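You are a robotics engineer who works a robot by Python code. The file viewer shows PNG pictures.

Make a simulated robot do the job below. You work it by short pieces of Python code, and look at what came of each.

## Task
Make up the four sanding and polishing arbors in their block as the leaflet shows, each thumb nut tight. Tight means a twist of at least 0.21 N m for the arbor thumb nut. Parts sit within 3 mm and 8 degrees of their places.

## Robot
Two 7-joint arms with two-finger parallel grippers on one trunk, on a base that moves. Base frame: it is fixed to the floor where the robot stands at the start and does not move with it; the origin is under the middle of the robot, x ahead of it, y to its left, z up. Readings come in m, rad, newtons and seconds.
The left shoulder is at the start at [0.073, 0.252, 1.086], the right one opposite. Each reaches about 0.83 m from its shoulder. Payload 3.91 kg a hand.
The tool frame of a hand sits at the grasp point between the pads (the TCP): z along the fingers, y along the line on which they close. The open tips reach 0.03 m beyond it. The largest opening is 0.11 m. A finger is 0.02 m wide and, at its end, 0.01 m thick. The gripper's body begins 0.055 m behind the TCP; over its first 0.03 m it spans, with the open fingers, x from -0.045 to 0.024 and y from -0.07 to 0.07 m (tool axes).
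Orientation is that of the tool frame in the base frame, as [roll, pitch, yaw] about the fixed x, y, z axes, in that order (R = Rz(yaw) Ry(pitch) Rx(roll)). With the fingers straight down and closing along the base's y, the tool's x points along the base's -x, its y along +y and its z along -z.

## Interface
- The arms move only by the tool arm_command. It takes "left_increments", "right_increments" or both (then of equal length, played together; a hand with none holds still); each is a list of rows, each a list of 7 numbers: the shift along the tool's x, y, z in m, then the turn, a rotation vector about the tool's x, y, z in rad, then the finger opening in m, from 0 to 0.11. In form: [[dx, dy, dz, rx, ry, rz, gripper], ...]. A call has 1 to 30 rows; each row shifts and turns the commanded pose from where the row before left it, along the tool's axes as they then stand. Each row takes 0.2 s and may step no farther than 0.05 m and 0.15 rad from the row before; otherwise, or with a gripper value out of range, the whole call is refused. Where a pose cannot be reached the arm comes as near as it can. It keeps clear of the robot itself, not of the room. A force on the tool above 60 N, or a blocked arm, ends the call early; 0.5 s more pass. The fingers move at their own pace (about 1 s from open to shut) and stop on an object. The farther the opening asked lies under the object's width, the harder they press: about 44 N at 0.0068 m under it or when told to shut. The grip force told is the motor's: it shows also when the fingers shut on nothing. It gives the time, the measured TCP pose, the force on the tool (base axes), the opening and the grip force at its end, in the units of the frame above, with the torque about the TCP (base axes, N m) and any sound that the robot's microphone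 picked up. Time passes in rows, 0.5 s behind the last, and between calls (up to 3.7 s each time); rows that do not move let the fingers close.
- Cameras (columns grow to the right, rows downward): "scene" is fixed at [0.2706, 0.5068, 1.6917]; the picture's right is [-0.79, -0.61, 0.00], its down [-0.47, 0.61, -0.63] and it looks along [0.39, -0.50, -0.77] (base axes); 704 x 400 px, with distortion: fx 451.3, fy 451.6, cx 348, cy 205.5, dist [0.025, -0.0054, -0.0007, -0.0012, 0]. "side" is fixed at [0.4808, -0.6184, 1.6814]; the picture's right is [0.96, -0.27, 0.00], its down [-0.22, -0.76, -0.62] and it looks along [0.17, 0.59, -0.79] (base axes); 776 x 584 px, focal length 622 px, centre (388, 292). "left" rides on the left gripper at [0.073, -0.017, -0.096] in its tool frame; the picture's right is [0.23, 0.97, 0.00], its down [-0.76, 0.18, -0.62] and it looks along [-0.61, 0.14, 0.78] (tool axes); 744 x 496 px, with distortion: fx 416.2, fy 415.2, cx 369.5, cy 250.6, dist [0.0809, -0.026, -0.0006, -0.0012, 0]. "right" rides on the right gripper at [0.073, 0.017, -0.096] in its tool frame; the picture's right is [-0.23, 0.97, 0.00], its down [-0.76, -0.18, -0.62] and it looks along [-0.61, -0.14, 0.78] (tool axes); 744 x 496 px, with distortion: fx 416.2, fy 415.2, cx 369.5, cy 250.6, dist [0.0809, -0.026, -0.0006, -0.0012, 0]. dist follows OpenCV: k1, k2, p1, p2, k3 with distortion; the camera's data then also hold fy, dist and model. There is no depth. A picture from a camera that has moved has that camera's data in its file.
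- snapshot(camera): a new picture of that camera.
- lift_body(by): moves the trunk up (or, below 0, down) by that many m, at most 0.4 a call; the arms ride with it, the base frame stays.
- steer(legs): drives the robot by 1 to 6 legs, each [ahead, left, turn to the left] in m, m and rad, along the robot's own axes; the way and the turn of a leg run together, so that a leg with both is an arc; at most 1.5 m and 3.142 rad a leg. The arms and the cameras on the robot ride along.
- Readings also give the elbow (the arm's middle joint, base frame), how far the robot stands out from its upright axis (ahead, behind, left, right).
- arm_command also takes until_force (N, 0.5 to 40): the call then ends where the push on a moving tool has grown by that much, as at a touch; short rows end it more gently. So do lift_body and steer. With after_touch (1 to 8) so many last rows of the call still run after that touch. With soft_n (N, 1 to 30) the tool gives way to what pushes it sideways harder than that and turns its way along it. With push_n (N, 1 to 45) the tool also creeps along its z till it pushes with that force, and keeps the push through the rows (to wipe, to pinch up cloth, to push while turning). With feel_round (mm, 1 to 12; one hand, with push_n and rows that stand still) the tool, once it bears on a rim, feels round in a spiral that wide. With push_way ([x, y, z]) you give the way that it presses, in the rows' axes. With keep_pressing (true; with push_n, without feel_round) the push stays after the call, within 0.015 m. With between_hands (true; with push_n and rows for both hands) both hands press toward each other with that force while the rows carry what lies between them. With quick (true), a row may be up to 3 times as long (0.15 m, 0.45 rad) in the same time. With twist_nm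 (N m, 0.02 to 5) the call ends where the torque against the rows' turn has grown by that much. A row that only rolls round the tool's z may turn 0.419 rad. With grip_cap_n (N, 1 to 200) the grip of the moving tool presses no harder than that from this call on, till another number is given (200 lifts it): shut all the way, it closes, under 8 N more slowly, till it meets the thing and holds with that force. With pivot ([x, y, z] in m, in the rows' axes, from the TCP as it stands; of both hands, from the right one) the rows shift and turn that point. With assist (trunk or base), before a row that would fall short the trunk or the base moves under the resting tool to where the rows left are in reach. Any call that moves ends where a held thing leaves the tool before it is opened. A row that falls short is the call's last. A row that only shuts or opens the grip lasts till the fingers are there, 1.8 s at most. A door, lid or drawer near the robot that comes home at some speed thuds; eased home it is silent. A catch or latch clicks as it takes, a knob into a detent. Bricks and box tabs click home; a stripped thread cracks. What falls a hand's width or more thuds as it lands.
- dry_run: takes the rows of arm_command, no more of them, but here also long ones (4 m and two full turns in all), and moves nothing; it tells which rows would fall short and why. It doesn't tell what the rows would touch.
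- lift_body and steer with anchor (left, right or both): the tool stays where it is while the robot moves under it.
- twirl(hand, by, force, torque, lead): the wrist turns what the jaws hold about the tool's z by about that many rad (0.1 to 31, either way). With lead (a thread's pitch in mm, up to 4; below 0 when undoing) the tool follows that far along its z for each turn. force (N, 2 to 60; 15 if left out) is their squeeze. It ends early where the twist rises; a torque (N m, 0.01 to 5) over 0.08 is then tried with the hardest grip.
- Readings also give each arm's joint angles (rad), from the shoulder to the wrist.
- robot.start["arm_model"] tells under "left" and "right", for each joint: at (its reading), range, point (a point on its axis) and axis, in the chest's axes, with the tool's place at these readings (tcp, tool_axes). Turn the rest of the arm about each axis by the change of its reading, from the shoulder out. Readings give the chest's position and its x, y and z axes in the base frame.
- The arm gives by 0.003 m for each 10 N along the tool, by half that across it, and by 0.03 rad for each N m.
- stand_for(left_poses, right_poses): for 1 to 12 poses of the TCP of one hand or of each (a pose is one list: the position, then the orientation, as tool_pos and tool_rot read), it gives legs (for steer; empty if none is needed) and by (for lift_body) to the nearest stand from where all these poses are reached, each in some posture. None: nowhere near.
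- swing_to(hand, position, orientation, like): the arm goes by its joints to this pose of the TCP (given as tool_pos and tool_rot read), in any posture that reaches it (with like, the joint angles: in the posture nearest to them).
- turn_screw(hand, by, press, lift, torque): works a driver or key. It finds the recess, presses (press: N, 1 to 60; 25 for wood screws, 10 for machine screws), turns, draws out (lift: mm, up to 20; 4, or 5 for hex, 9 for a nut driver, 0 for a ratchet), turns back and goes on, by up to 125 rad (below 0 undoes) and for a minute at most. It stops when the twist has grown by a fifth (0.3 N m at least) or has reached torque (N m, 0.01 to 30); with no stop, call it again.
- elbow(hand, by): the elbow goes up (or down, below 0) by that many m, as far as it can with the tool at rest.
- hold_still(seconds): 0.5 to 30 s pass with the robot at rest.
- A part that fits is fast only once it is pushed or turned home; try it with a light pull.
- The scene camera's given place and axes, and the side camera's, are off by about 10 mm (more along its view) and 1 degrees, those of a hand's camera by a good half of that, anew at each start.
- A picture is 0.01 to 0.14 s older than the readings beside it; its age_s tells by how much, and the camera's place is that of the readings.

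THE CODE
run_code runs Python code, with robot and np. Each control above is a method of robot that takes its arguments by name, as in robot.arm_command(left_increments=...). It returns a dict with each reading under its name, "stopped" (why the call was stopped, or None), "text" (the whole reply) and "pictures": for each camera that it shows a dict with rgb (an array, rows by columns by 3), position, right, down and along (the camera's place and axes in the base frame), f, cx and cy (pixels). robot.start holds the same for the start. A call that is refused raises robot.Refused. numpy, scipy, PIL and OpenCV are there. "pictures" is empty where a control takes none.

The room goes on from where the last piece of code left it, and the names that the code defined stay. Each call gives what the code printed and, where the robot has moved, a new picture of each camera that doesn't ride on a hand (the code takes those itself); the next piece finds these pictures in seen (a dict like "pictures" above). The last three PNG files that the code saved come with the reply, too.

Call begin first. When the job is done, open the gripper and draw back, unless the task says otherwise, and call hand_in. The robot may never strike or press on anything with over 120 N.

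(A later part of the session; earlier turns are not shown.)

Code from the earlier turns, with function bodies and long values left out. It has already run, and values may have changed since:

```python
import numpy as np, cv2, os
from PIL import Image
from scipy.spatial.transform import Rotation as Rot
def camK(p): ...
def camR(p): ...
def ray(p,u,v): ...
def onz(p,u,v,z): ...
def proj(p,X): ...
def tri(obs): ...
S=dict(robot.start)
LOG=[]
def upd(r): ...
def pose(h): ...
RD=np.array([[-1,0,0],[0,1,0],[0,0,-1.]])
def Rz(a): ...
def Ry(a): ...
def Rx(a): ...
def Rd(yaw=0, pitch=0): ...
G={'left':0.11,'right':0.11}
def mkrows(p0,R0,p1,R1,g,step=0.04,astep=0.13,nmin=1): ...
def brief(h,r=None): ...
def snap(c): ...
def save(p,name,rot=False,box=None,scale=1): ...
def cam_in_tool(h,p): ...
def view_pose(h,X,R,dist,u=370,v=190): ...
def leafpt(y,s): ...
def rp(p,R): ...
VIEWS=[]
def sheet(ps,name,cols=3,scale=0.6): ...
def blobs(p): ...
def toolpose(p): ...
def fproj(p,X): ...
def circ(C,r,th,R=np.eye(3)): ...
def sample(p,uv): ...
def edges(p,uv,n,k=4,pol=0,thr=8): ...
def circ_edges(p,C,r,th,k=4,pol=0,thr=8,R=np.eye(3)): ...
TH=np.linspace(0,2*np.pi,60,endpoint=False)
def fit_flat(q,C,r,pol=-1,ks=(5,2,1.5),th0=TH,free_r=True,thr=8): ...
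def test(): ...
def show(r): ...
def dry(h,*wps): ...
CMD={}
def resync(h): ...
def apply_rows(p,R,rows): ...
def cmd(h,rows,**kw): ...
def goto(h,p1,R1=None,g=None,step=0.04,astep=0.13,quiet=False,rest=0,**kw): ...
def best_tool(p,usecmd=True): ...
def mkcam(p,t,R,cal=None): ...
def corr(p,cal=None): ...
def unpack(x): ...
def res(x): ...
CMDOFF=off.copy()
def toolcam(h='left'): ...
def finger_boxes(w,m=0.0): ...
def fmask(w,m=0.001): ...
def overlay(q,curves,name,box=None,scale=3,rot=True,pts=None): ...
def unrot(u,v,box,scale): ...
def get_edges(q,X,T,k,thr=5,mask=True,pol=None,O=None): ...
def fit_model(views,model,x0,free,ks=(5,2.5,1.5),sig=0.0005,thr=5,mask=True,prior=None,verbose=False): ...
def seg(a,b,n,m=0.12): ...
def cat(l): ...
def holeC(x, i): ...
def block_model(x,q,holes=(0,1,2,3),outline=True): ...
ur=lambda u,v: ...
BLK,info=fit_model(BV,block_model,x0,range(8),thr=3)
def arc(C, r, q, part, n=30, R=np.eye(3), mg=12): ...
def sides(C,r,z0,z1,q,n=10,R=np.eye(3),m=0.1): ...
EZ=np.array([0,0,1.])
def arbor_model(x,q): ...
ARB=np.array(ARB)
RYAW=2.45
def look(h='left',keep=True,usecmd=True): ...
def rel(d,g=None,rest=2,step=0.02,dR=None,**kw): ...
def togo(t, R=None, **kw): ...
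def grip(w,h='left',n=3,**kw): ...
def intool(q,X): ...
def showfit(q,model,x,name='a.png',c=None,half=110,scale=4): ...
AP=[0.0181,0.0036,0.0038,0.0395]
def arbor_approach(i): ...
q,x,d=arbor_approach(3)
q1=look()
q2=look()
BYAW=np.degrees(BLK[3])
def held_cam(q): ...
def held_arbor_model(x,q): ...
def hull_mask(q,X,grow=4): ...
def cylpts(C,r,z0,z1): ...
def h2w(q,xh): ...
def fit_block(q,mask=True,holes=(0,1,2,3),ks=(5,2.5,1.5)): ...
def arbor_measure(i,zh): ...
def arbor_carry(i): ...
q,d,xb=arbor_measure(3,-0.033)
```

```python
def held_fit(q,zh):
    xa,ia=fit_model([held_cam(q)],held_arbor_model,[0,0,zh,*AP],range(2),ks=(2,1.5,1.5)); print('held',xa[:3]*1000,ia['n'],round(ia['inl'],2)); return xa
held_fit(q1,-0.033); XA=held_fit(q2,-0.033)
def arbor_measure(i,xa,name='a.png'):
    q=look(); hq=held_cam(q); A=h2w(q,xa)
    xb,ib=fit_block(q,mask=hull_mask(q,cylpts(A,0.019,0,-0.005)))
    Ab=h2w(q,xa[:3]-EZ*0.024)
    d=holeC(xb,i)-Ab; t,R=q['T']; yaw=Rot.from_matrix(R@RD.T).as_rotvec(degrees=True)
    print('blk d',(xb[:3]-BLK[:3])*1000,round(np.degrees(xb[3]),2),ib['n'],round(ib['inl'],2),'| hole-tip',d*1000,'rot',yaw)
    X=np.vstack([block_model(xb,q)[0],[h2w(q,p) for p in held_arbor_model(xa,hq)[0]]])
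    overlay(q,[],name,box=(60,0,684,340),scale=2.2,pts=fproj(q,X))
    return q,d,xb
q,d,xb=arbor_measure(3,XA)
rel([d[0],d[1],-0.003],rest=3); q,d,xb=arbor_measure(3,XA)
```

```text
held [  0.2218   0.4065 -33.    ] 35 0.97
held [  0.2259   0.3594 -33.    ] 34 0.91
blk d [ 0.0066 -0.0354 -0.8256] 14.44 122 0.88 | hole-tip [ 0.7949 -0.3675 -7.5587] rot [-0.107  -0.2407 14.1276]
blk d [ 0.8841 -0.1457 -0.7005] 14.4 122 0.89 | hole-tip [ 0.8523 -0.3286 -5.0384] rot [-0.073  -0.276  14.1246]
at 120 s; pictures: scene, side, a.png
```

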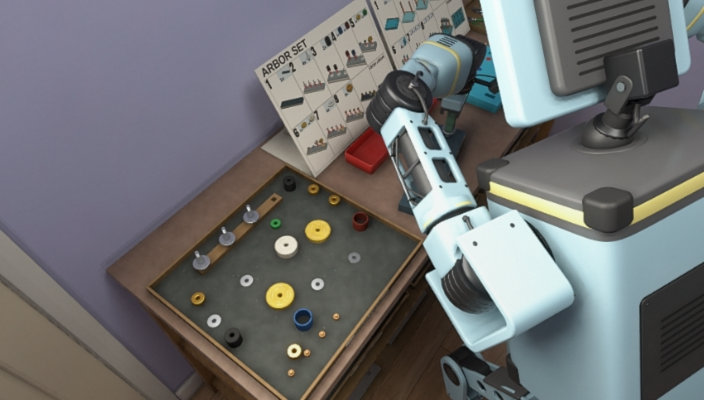

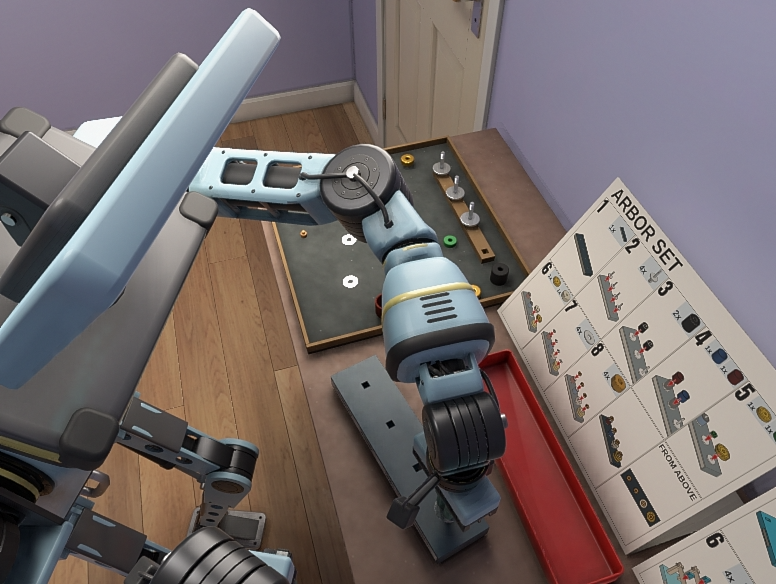

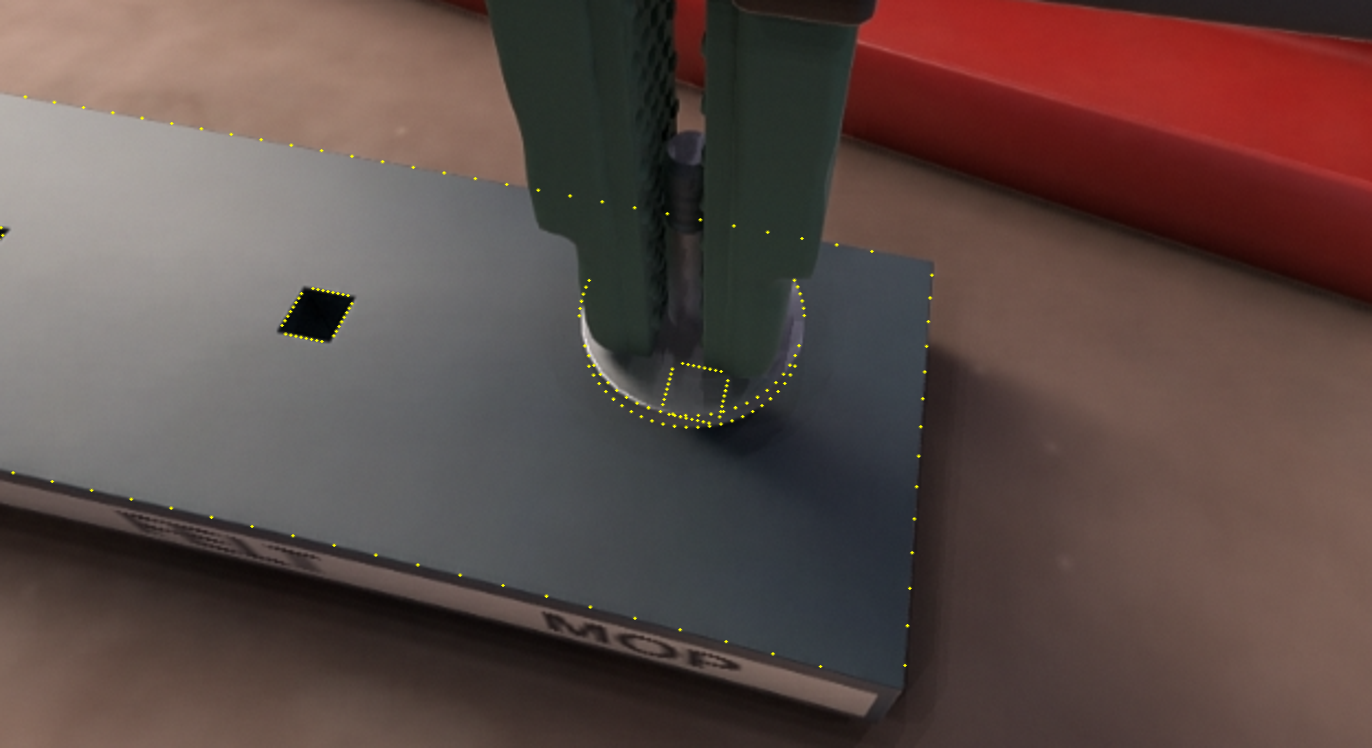

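```python
for k in range(3):
    rel([d[0],d[1],0],rest=3); brief('left'); print('cmd',CMD['left'][0]); q,d,xb=arbor_measure(3,XA)
    if np.linalg.norm(d[:2])<0.00025: break
```

```text
left pos [ 0.6395 -0.3595  0.9069] rot [-3.139  0.005 -2.895] F [-0.2, -0.1, 0.3] T [-0.04, 0.0, -0.01] w 0.0068 gf 34.2 stop None
cmd [ 0.6404 -0.3591  0.9071]
blk d [ 0.897  -0.6906 -0.7692] 14.37 122 0.88 | hole-tip [-0.5269 -0.1534 -4.776 ] rot [-0.0652 -0.3036 14.0969]
left pos [ 0.6395 -0.3595  0.9069] rot [-3.139  0.005 -2.895] F [-0.4, 0.5, -1.0] T [0.02, 0.01, 0.02] w 0.0068 gf 34.4 stop None
cmd [ 0.6398 -0.3592  0.9071]
blk d [ 0.611 -0.796 -0.775] 14.37 122 0.89 | hole-tip [-0.564  -0.1837 -4.8076] rot [-0.0662 -0.3052 14.0969]
left pos [ 0.6376 -0.3596  0.9063] rot [-3.139  0.005 -2.895] F [-0.2, -1.0, -0.8] T [-0.03, -0.02, 0.01] w 0.0068 gf 34.2 stop None
cmd [ 0.6393 -0.3594  0.9071]
blk d [ 0.4943 -0.0409 -0.782 ] 14.43 122 0.85 | hole-tip [ 0.2347  0.4766 -4.5891] rot [-0.0828 -0.2704 14.1441]
at 123 s; pictures: scene, side, a.png
```

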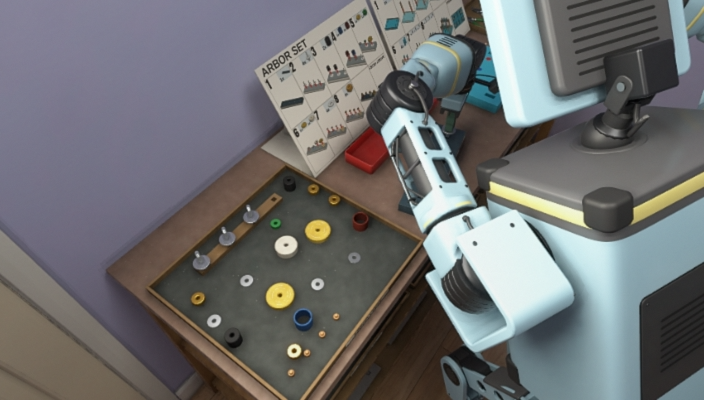

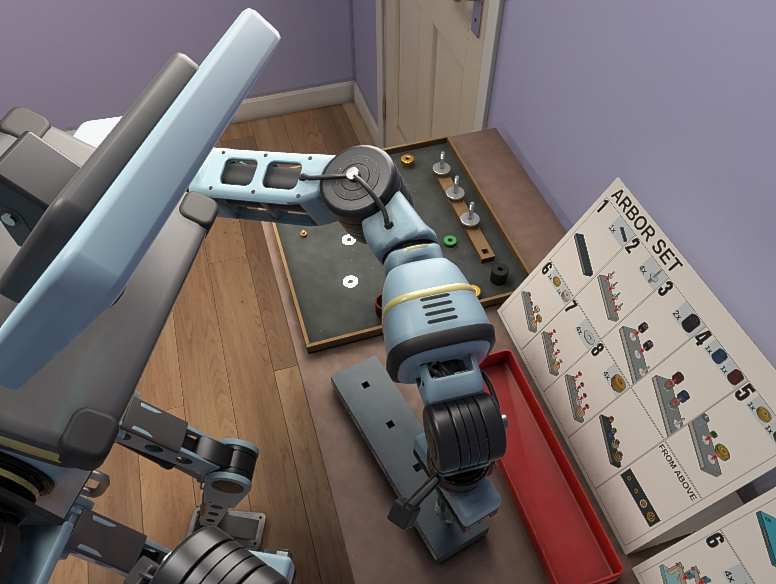

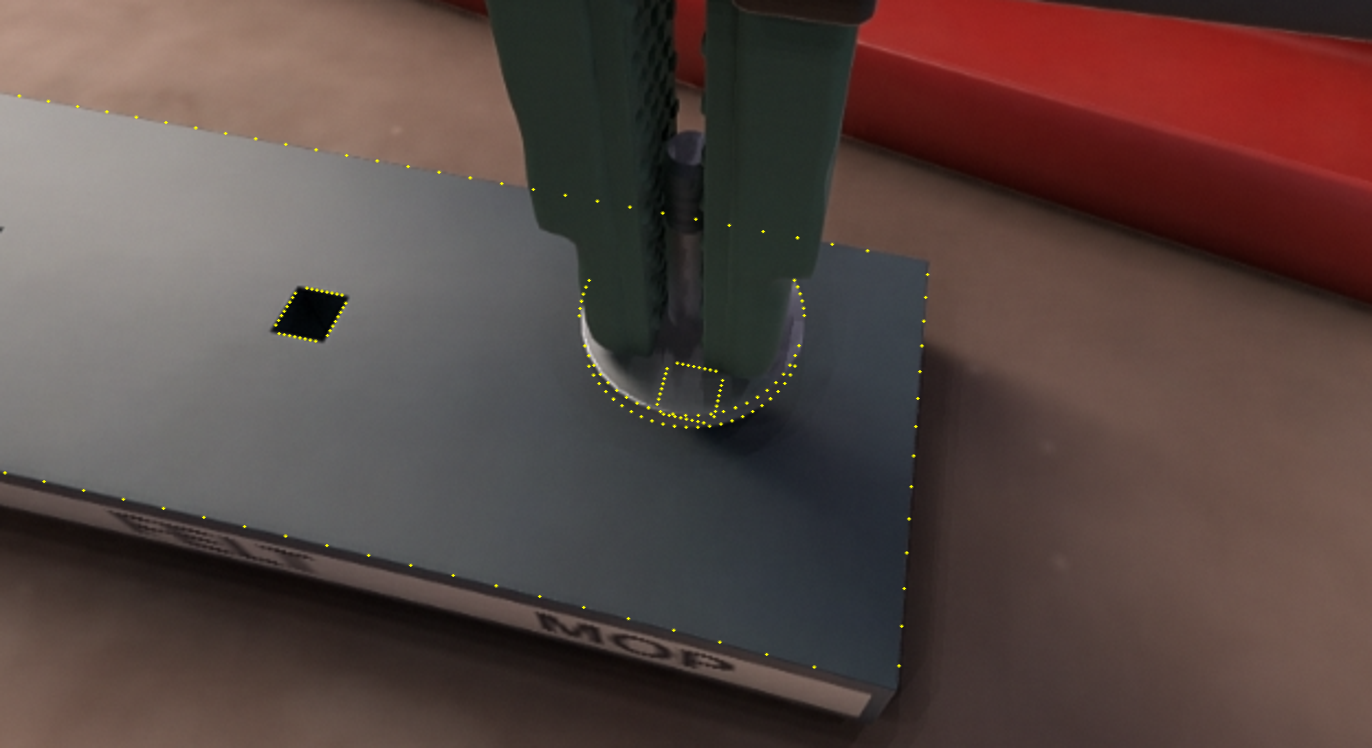

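```python
def down(dz,step=0.002,f=4,dxy=(0,0)):
    r=rel([dxy[0],dxy[1],-dz],step=step,rest=0,until_force=f); brief('left'); return r
r=down(0.012,dxy=(0.0001,0.0003)); print(r['text'])
q,d,xb=arbor_measure(3,XA)
```

```text
left pos [ 0.6359 -0.3594  0.8958] rot [-3.139  0.005 -2.895] F [-0.2, -0.2, -0.7] T [-0.01, 0.01, -0.01] w 0.0068 gf 34.0 stop None
time_s: 124.8
left_tool_pos: [0.6359, -0.3594, 0.8958]
left_tool_rot: [-3.139, 0.005, -2.895]
left_wrist_force: [-0.2, -0.2, -0.7]
left_torque: [-0.01, 0.01, -0.01]
left_grip_width: 0.0068
left_finger_force: 34.0
left_joint angles: [2.327, -0.07, -1.916, 1.194, 1.913, -1.328, 1.848]
left_elbow: [0.62, -0.0586, 1.15]
right_tool_pos: [0.406, -0.4902, 1.0493]
right_tool_rot: [3.138, -0.001, 2.717]
right_wrist_force: [-0.3, 0.0, -0.2]
right_torque: [-0.01, -0.01, 0.01]
right_grip_width: 0.1101
right_finger_force: 0.0
right_joint angles: [2.48, 1.115, -1.473, 2.199, -1.169, 1.812, -1.995]
right_elbow: [0.1677, -0.6664, 1.1525]
left joints allow a turn about the tool's z of: [4.887, -1.222]
trunk travel left (down, up): [-0.35, 0.164]
robot x, y, heading: [0.1741, -0.08, -0.418]
stands out: [0.592, 0.306, 0.311, 0.605]
chest position: [0.2242, -0.103, 1.0978]
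chest axes: [[0.7854, -0.3505, -0.5101], [0.4075, 0.9132, 0.0], [0.4658, -0.2079, 0.8601]]
blk d [-1.4475  0.0764  0.034 ] 14.4 119 0.87 | hole-tip [ 0.1948 -0.0937  6.8005] rot [-0.0599 -0.2784 14.128 ]
at 125 s; pictures: scene, side, a.png
```

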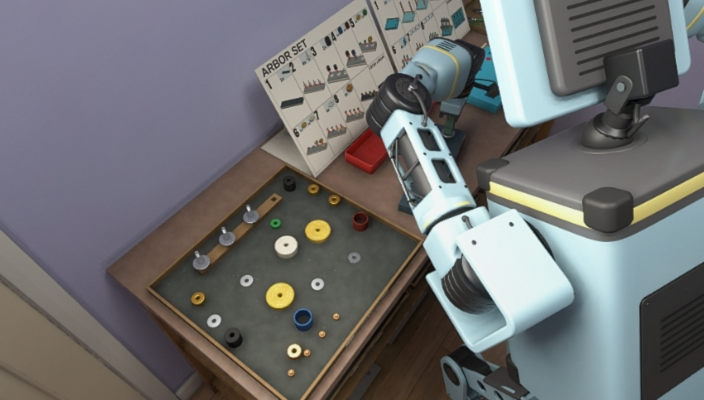

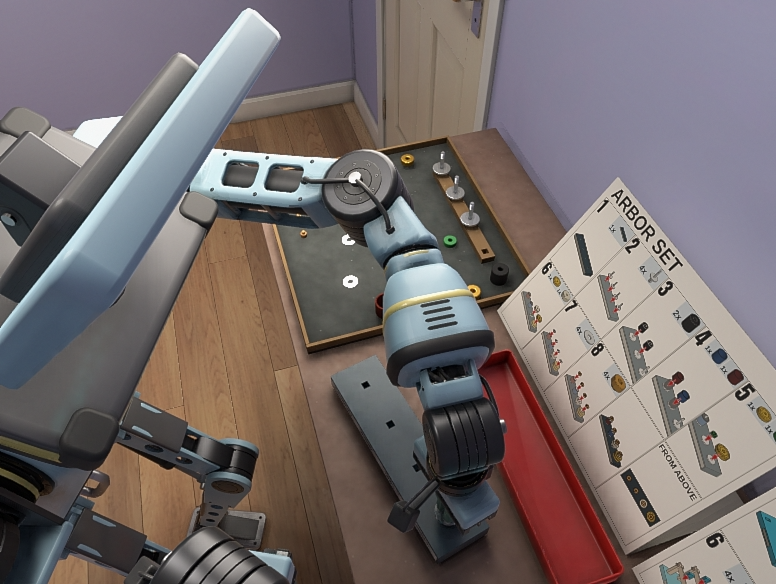

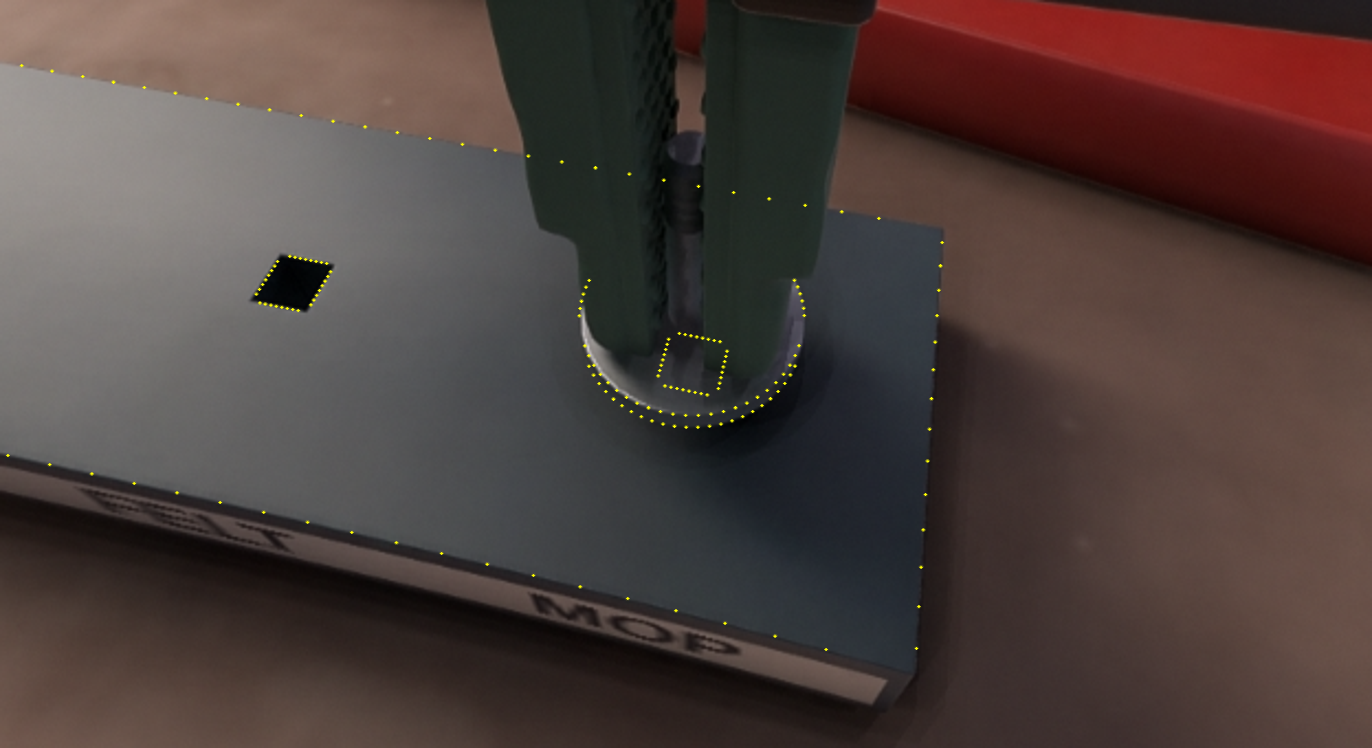

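```python
r=down(0.017,f=5); print(r['stopped'])
q,d,xb=arbor_measure(3,XA)
```

```text
>> stopped in row 9 (left hand): the force on the tool changed by as much as was asked; the commanded pose now lies on the row's line, as far along as the tool got
left pos [ 0.6381 -0.3596  0.8825] rot [-3.139  0.005 -2.895] F [0.1, -0.9, -0.5] T [0.02, 0.0, -0.02] w 0.0068 gf 34.0 stop stopped in row 9 (left hand): the force on the tool changed by as much as was asked; the commanded pose now lies on the row's line, as far along as the tool got
stopped in row 9 (left hand): the force on the tool changed by as much as was asked; the commanded pose now lies on the row's line, as far along as the tool got
blk d [-0.0372 -0.4431 -1.1045] 14.43 100 0.89 | hole-tip [ 0.3489  0.0364 19.2495] rot [-0.0599 -0.2657 14.1479]
at 127 s; pictures: scene, side, a.png
```

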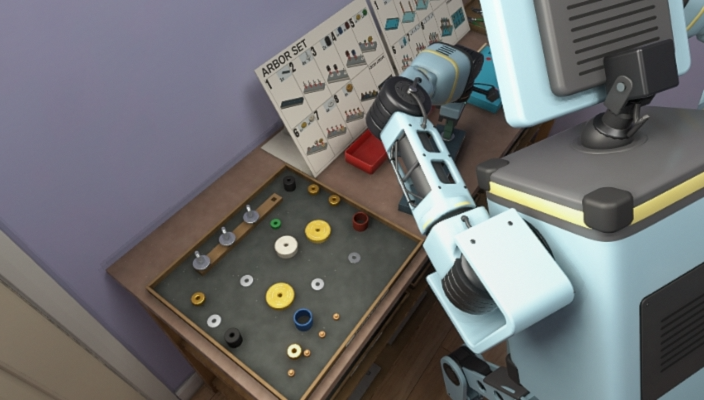

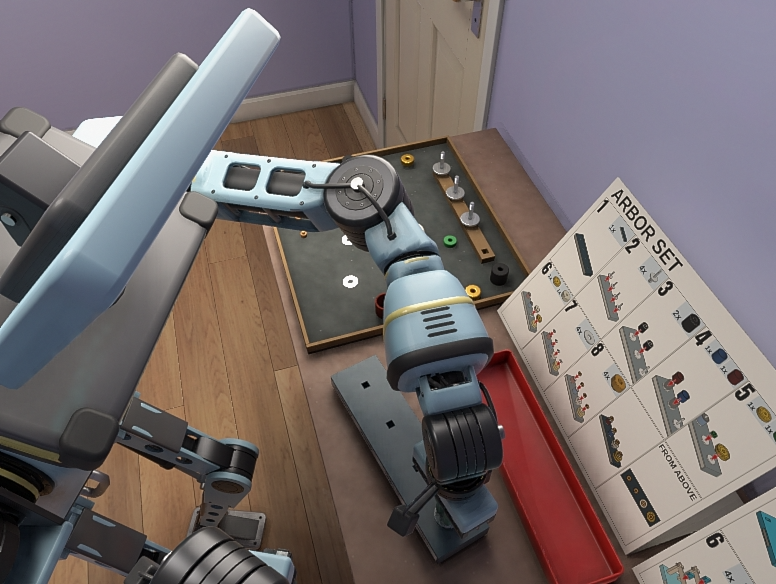

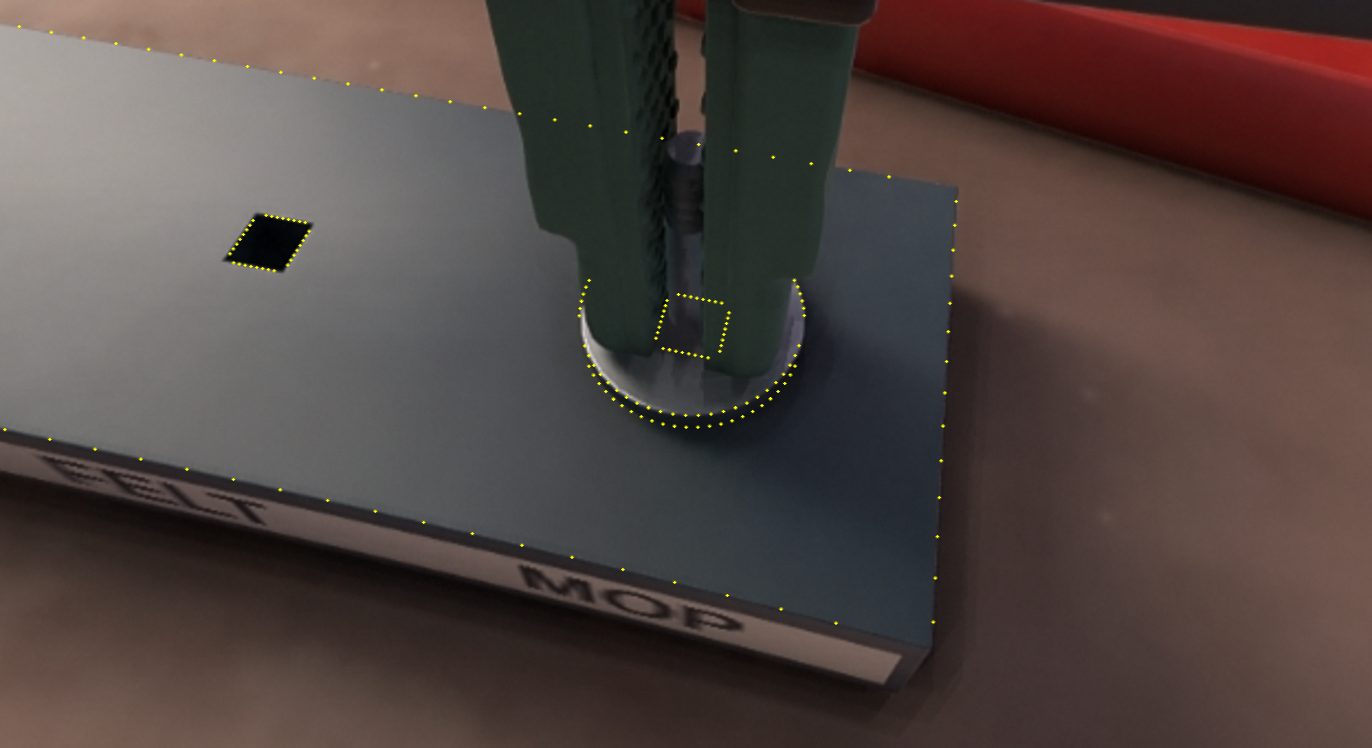

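```python
HIST=[]
def cmd(h,rows,**kw):
    global CMDOFF
    p0,R0=CMD[h]
    r=upd(robot.arm_command(**{h+'_increments':rows},**kw)); G[h]=rows[-1][6]
    LOG.append(r['text']); show(r)
    p1,R1=apply_rows(p0,R0,rows); CMD[h]=(p1,R1); t,R=pose(h); off=CMDOFF if h=='left' else np.zeros(3)
    turned=np.abs(np.array(rows)[:,3:6]).sum()>1e-4
    if 'out of reach' in r['text'] or any(k in kw for k in('push_n','soft_n')) or (r['stopped'] and turned):
        CMD[h]=(t-off,R if (turned or 'soft_n' in kw or 'out of reach' in r['text']) else R0)
    elif r['stopped']:
        u=p1-p0; L=np.linalg.norm(u)
        CMD[h]=(p0+u*((t-off-p0)@u)/L**2 if L>1e-6 else p0,R0)
    elif h=='left' and np.linalg.norm(S['left_wrist_force'])<2.5:
        e=t-p1
        if np.linalg.norm(e-CMDOFF)<0.004 and np.linalg.norm(p1-p0)>0.003: CMDOFF=0.85*CMDOFF+0.15*e
        HIST.append((e,Rot.from_matrix(R@R1.T).as_rotvec()))
    return r
def show(r):
    extra=[l[:230] for l in r['text'].split('\n') if not l.startswith(('time_s','left_','right_','trunk travel','robot x','stands out','chest ','left joints allow','right joints allow','stopped in row'))]
    if extra: print('  >>',' | '.join(extra))
def brief(h='left'):
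    p,R=pose(h)
    print(h[0],'pos',p,'rot',np.round(Rot.from_matrix(R@RD.T).as_rotvec(degrees=True),1),'F',S[h+'_wrist_force'],'T',S[h+'_torque'],'w',S[h+'_grip_width'],'gf',S[h+'_finger_force'],'stop',(S.get('stopped') or '')[:75])
CMD['left']=(CMD['left'][0]-CMDOFF,Rd(BYAW))
grip(0.04,n=4); rel([0,0,0.05],step=0.015,rest=3); q=look(); save(q,'b.png',rot=True,box=(60,0,684,340),scale=2)
rel([0,0,0.04],rest=0,step=0.04)
goto('left',[0.70,-0.05,0.98],Rd(BYAW),quiet=True)
def arbor_pick(i):
    q,x,d=arbor_approach(i)
    assert np.linalg.norm(d[:2])<0.0015
    zh=d[2]
    rel([d[0],d[1],0],g=0.016,rest=4)
    grip(0.0,grip_cap_n=25,n=6); brief('left')
    r=rel([0,0,0.02],step=0.004,until_force=10); brief('left'); assert not r['stopped']
    q2=look(); xa=held_fit(q2,zh); showfit(held_cam(q2),held_arbor_model,xa,'c.png',scale=3); return xa
XA=arbor_pick(2)
arbor_carry(2); q,d,xb=arbor_measure(2,XA)
```

```text
fit [859.5226 153.1182 849.6162] rel [ -0.8586   0.5865 -80.0653] 82 0.17 0.9
l pos [0.8599 0.1534 0.884 ] rot [-0.1 -0.2  2.3] F [0.4, -0.8, -0.7] T [0.02, -0.02, 0.01] w 0.0498 gf 0.0 stop 
fit [860.0674 154.2166 849.3939] rel [  0.2961   1.0396 -34.0969] 85 0.23 0.94
l pos [0.8603 0.1541 0.8847] rot [-0.1 -0.2  2.3] F [-0.2, -0.2, -0.4] T [-0.01, 0.0, 0.0] w 0.0067 gf 35.8 stop 
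l pos [0.8598 0.1534 0.9043] rot [-0.1 -0.2  2.3] F [0.0, 0.0, -0.7] T [0.02, -0.02, 0.02] w 0.0067 gf 36.0 stop 
held [ -0.1315   0.3944 -34.0969] 40 1.0
l pos [ 0.6212 -0.2856  0.9095] rot [ 0.  -0.1 14.2] F [-0.3, -1.2, -0.7] T [-0.01, -0.01, -0.02] w 0.0067 gf 35.4 stop 
blk d [-0.3457 -0.0286  0.1245] 14.34 132 0.82 | hole-tip [-0.7129 -0.2129 -5.9144] rot [ 0.0334 -0.0785 14.2441]
at 149 s; pictures: scene, side, b.png, c.png, a.png
```

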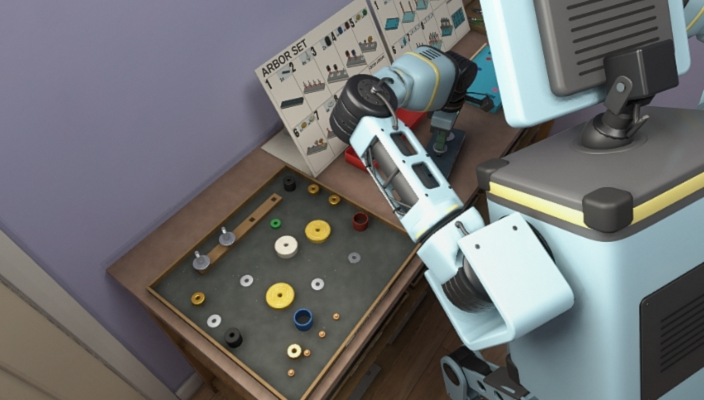

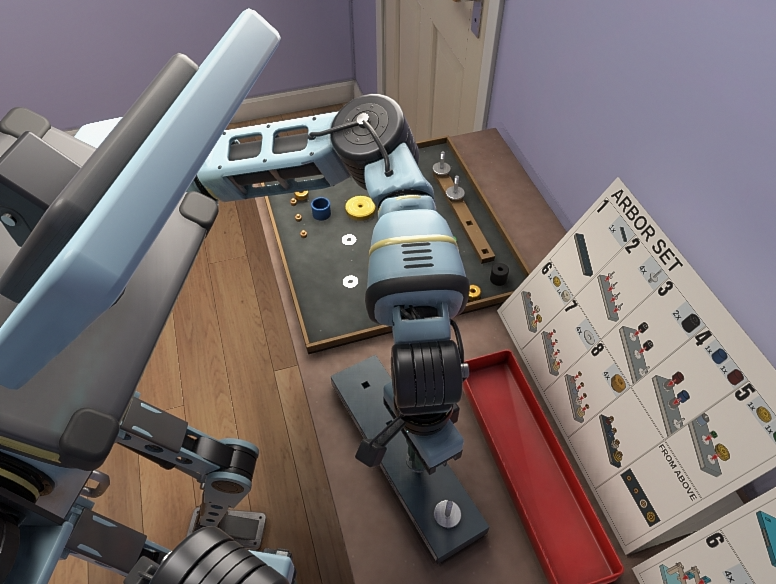

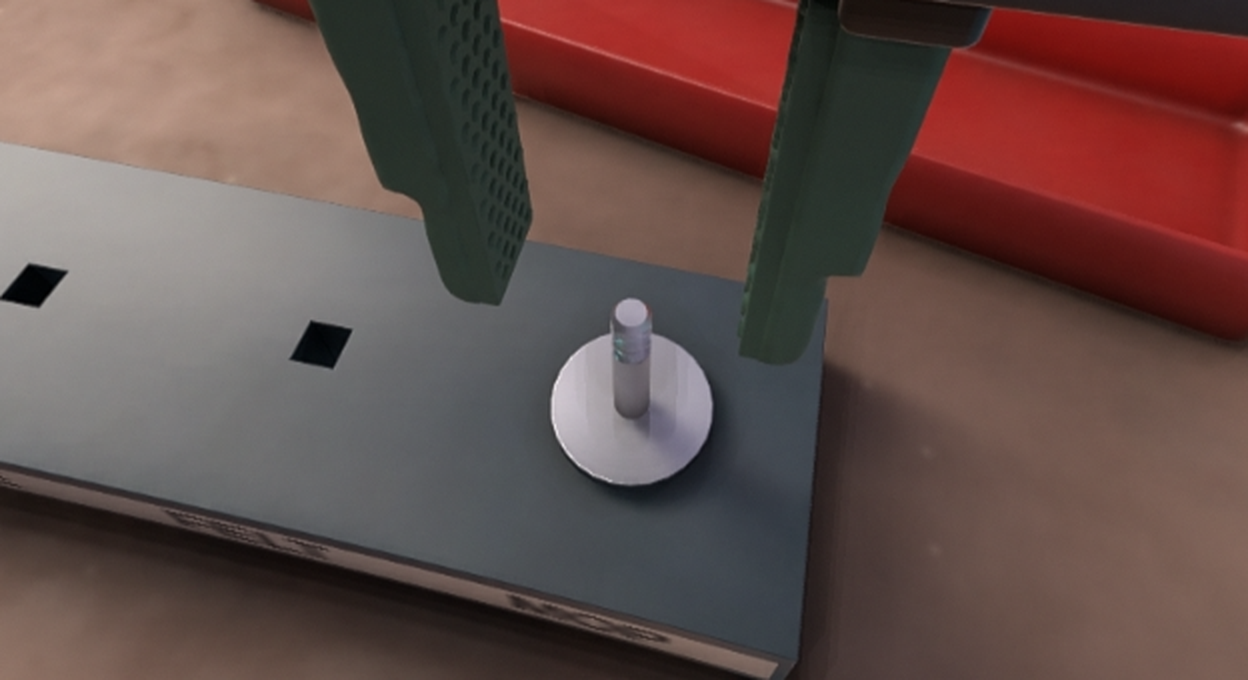

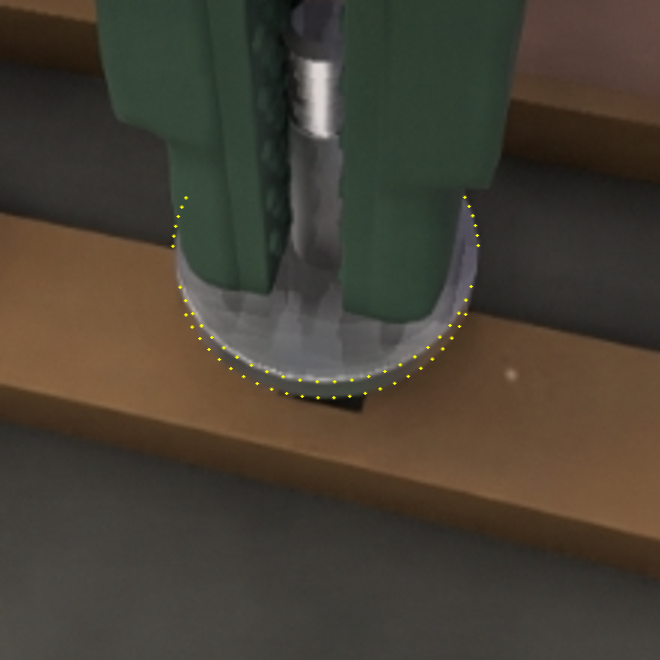

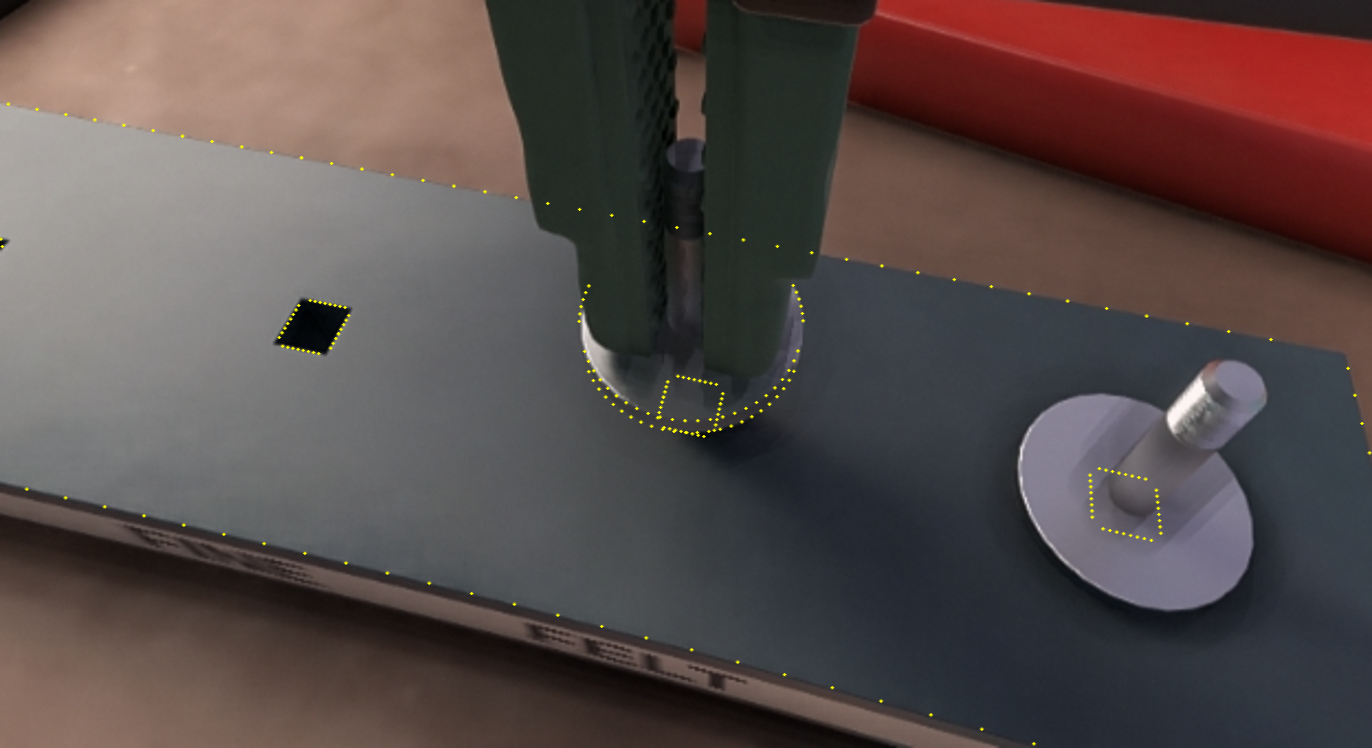

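```python
def path(pts,g=None,rest=3,h='left',**kw):
    p,R=CMD[h]; g=G[h] if g is None else g
    rows=[[float(v) for v in R.T@np.array(d)]+[0,0,0,g] for d in pts]+[[0,0,0,0,0,0,g]]*rest
    return cmd(h,rows,**kw)
def hop(d,dz=0,up=0.006):
    return path([[d[0],d[1],up],[0,0,-up+dz]])
for k in range(3):
    hop(d); q,d,xb=arbor_measure(2,XA)
    if np.linalg.norm(d[:2])<0.0002 and k>0: break
```

```text
blk d [ 0.0618 -0.1673  0.009 ] 14.35 136 0.83 | hole-tip [ 0.4566 -0.4362 -6.2456] rot [ 0.0207 -0.1094 14.261 ]
blk d [-0.4257 -0.0716 -0.6071] 14.37 135 0.83 | hole-tip [-0.3192  0.5186 -6.3629] rot [ 0.0375 -0.1458 14.3024]
blk d [-0.3521 -0.0574 -0.2416] 14.34 134 0.81 | hole-tip [ 0.428  -0.1382 -6.5216] rot [ 0.0049 -0.1159 14.2561]
at 152 s; pictures: scene, side, a.png
```

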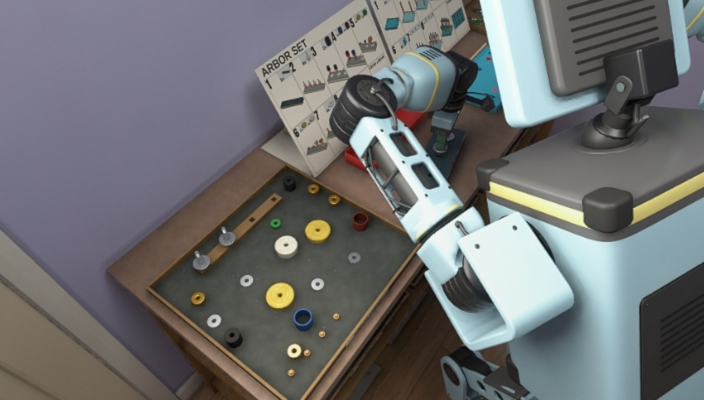

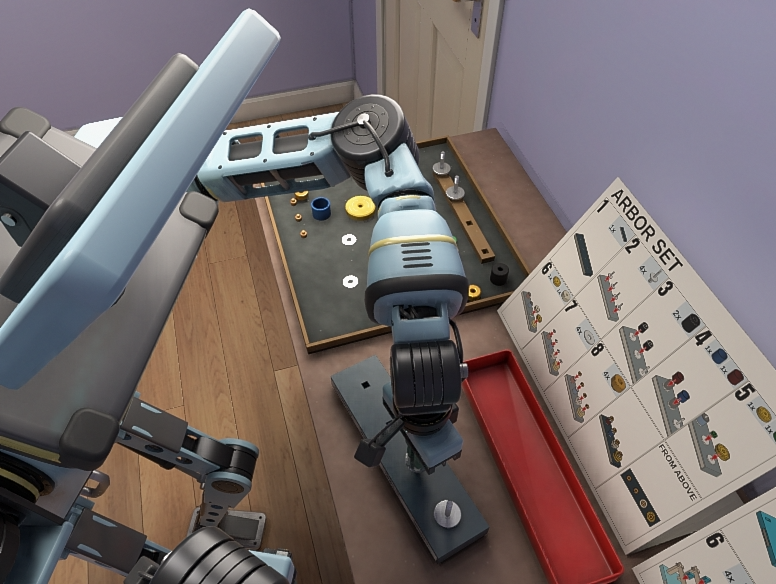

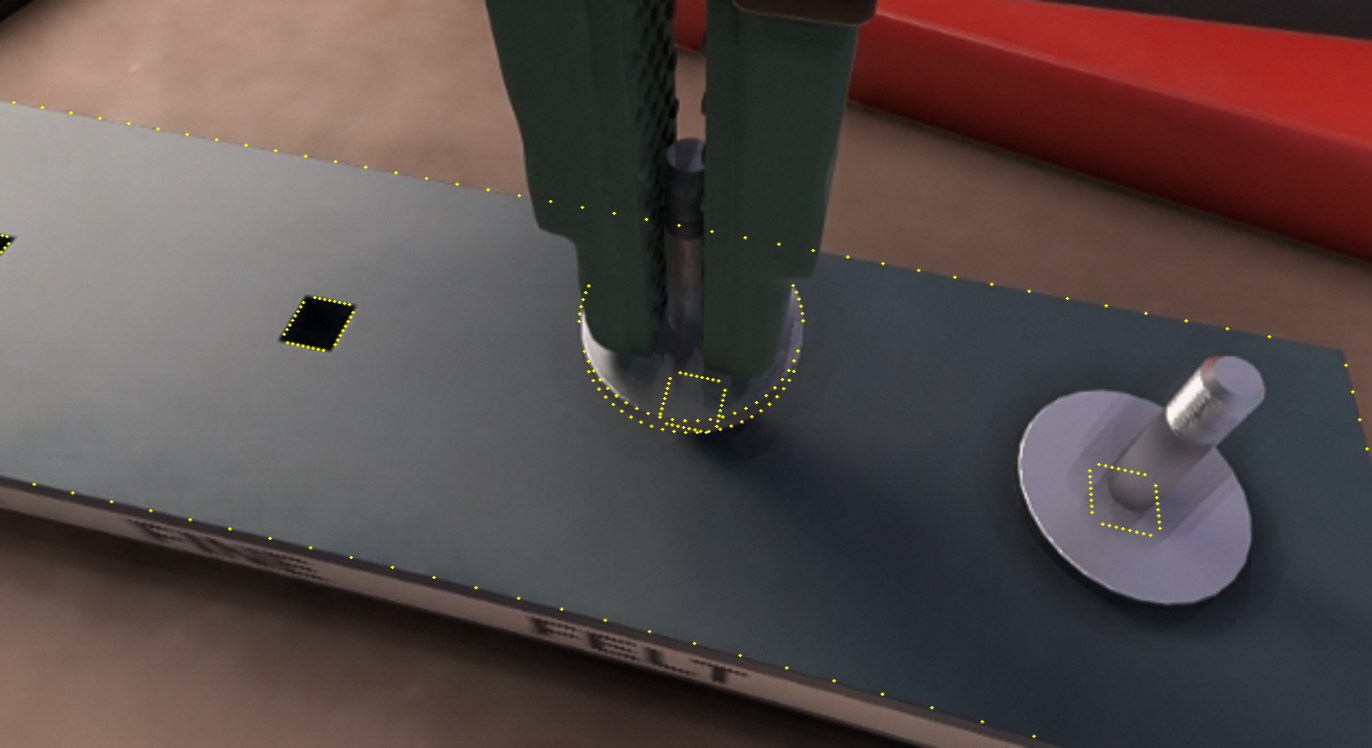

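```python
def arbor_insert(i,xa,d):
    rel([d[0]*0.5,d[1]*0.5,0],rest=0)
    r=down(0.034,f=5)
    q,d,xb=arbor_measure(i,xa); return d
d=arbor_insert(2,XA,d)
```

```text
l pos [ 0.6196 -0.2855  0.8842] rot [ 0.1 -0.2 14.2] F [-0.5, 0.1, 0.2] T [-0.02, -0.05, -0.01] w 0.0067 gf 35.4 stop stopped in row 16 (left hand): the force on the tool changed by as much as 
blk d [-0.2199 -0.4025  0.1623] 14.4 109 0.75 | hole-tip [ 0.1719 -0.2944 19.7881] rot [-0.0314 -0.2044 14.2782]
at 156 s; pictures: scene, side, a.png
```

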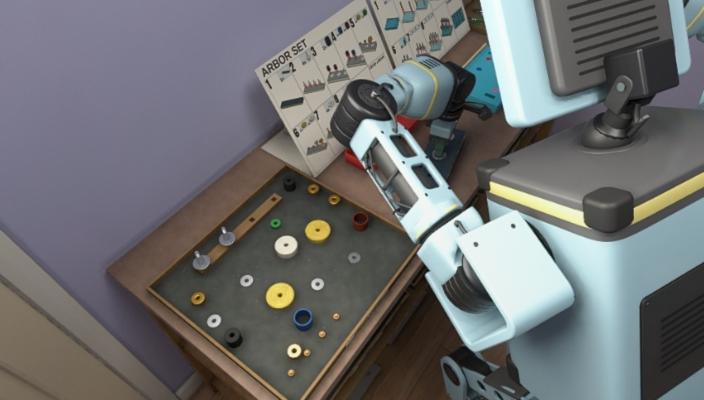

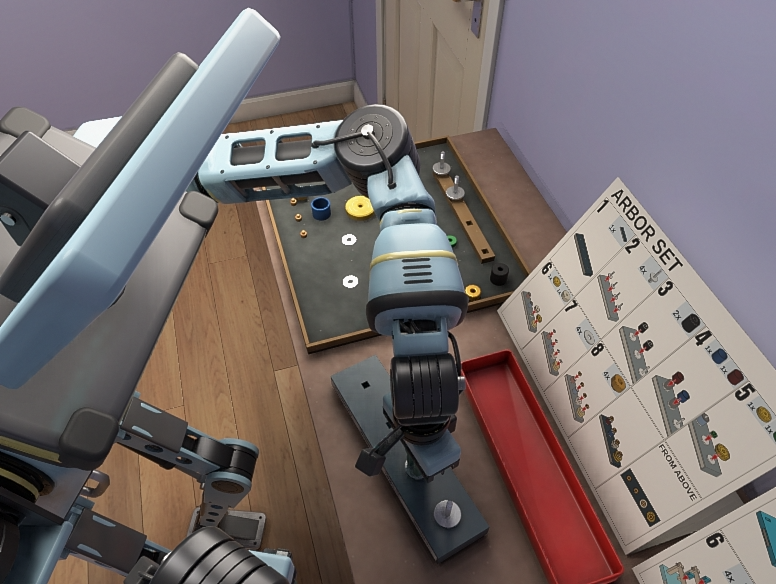

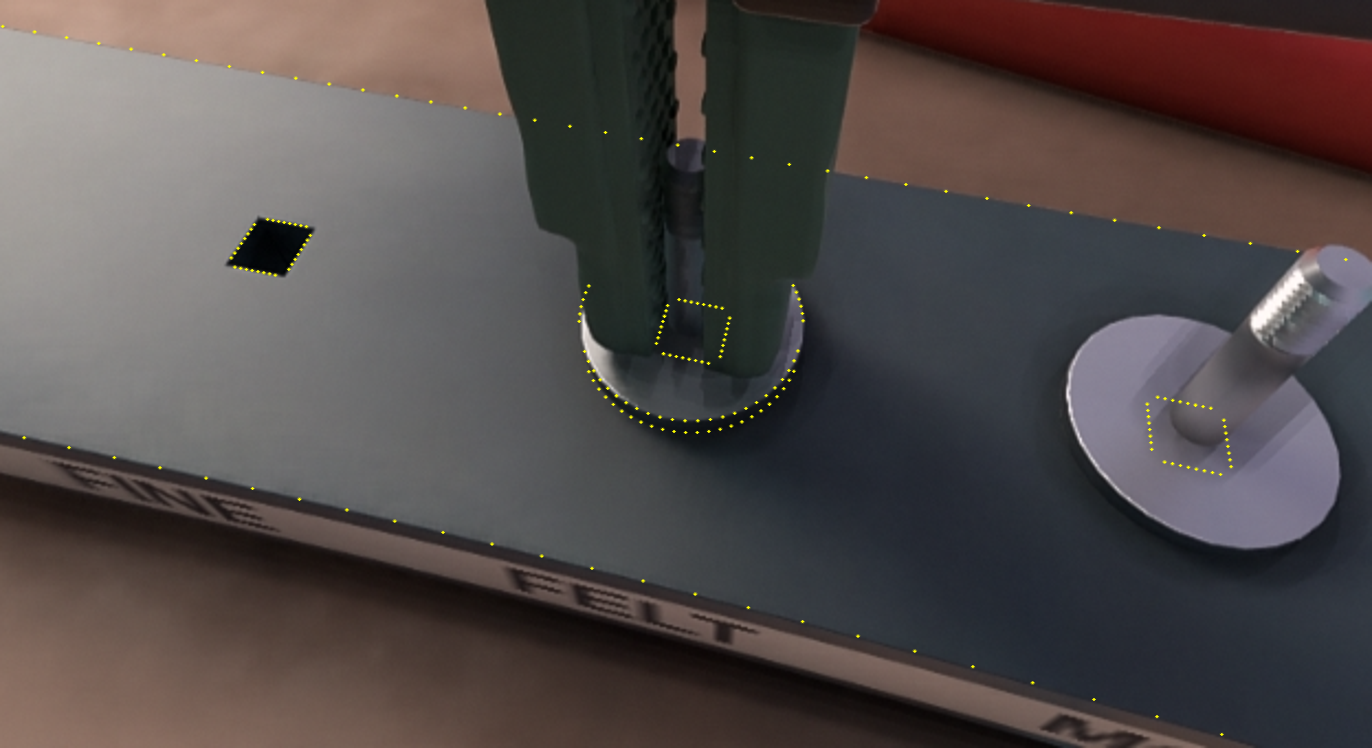

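```python
def release_up(w=0.04,name='b.png'):
    grip(w,n=4); rel([0,0,0.05],step=0.015,rest=3); q=look(); save(q,name,rot=True,box=(60,0,684,340),scale=2)
    p,R=CMD['left']; goto('left',[p[0],p[1],0.98],quiet=True); return q
def via(): goto('left',[0.70,-0.05,0.98],Rd(BYAW),quiet=True)
def arbor_cycle(i):
    via(); xa=arbor_pick(i); arbor_carry(i); q,d,xb=arbor_measure(i,xa)
    for k in range(2):
        if np.linalg.norm(d[:2])<0.0006: break
        hop(d*0.7); q,d,xb=arbor_measure(i,xa)
    return xa,arbor_insert(i,xa,d)
release_up(); XA,d=arbor_cycle(1)
```

```text
fit [857.2224 229.6173 849.137 ] rel [  0.111    1.2094 -81.1531] 84 0.17 0.93
l pos [0.8566 0.23   0.8828] rot [-0.  -0.1  2.7] F [-0.6, 0.3, 0.3] T [-0.01, 0.08, 0.02] w 0.0498 gf 0.2 stop 
fit [856.8903 229.5032 849.4117] rel [ -0.038   -0.0882 -33.0756] 89 0.18 0.93
l pos [0.8584 0.2298 0.8835] rot [ 0.  -0.2  2.2] F [-1.0, -0.2, -0.1] T [0.03, 0.04, -0.02] w 0.0068 gf 32.1 stop 
l pos [0.8587 0.2287 0.904 ] rot [ 0.  -0.2  2.2] F [1.0, -1.1, -0.9] T [-0.01, -0.04, 0.03] w 0.0068 gf 32.1 stop 
held [ -0.6542   0.4507 -33.0756] 40 0.97
l pos [ 0.6024 -0.2122  0.9094] rot [ 0.1  0.1 14.4] F [0.3, 0.1, -0.9] T [0.02, 0.0, 0.03] w 0.0067 gf 31.3 stop 
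blk d [ 1.007  -0.3859 -0.3513] 14.48 96 0.79 | hole-tip [ 1.4355 -0.3874 -7.0075] rot [ 0.0821  0.1249 14.401 ]
blk d [-0.0593 -0.4839 -0.1619] 14.42 96 0.77 | hole-tip [-0.1006 -0.0992 -7.1781] rot [ 0.1063  0.1598 14.3986]
l pos [ 0.6014 -0.2123  0.8835] rot [ 0.1  0.1 14.3] F [0.1, 0.5, 1.0] T [0.0, -0.03, 0.03] w 0.0067 gf 31.9 stop stopped in row 17 (left hand): the force on the tool changed by as much as 
blk d [ 0.6434  0.5931 -0.2933] 14.42 90 0.84 | hole-tip [ 0.3839  0.3797 19.3538] rot [ 0.1227  0.0912 14.3448]
at 184 s; pictures: scene, side, b.png, c.png, a.png
```

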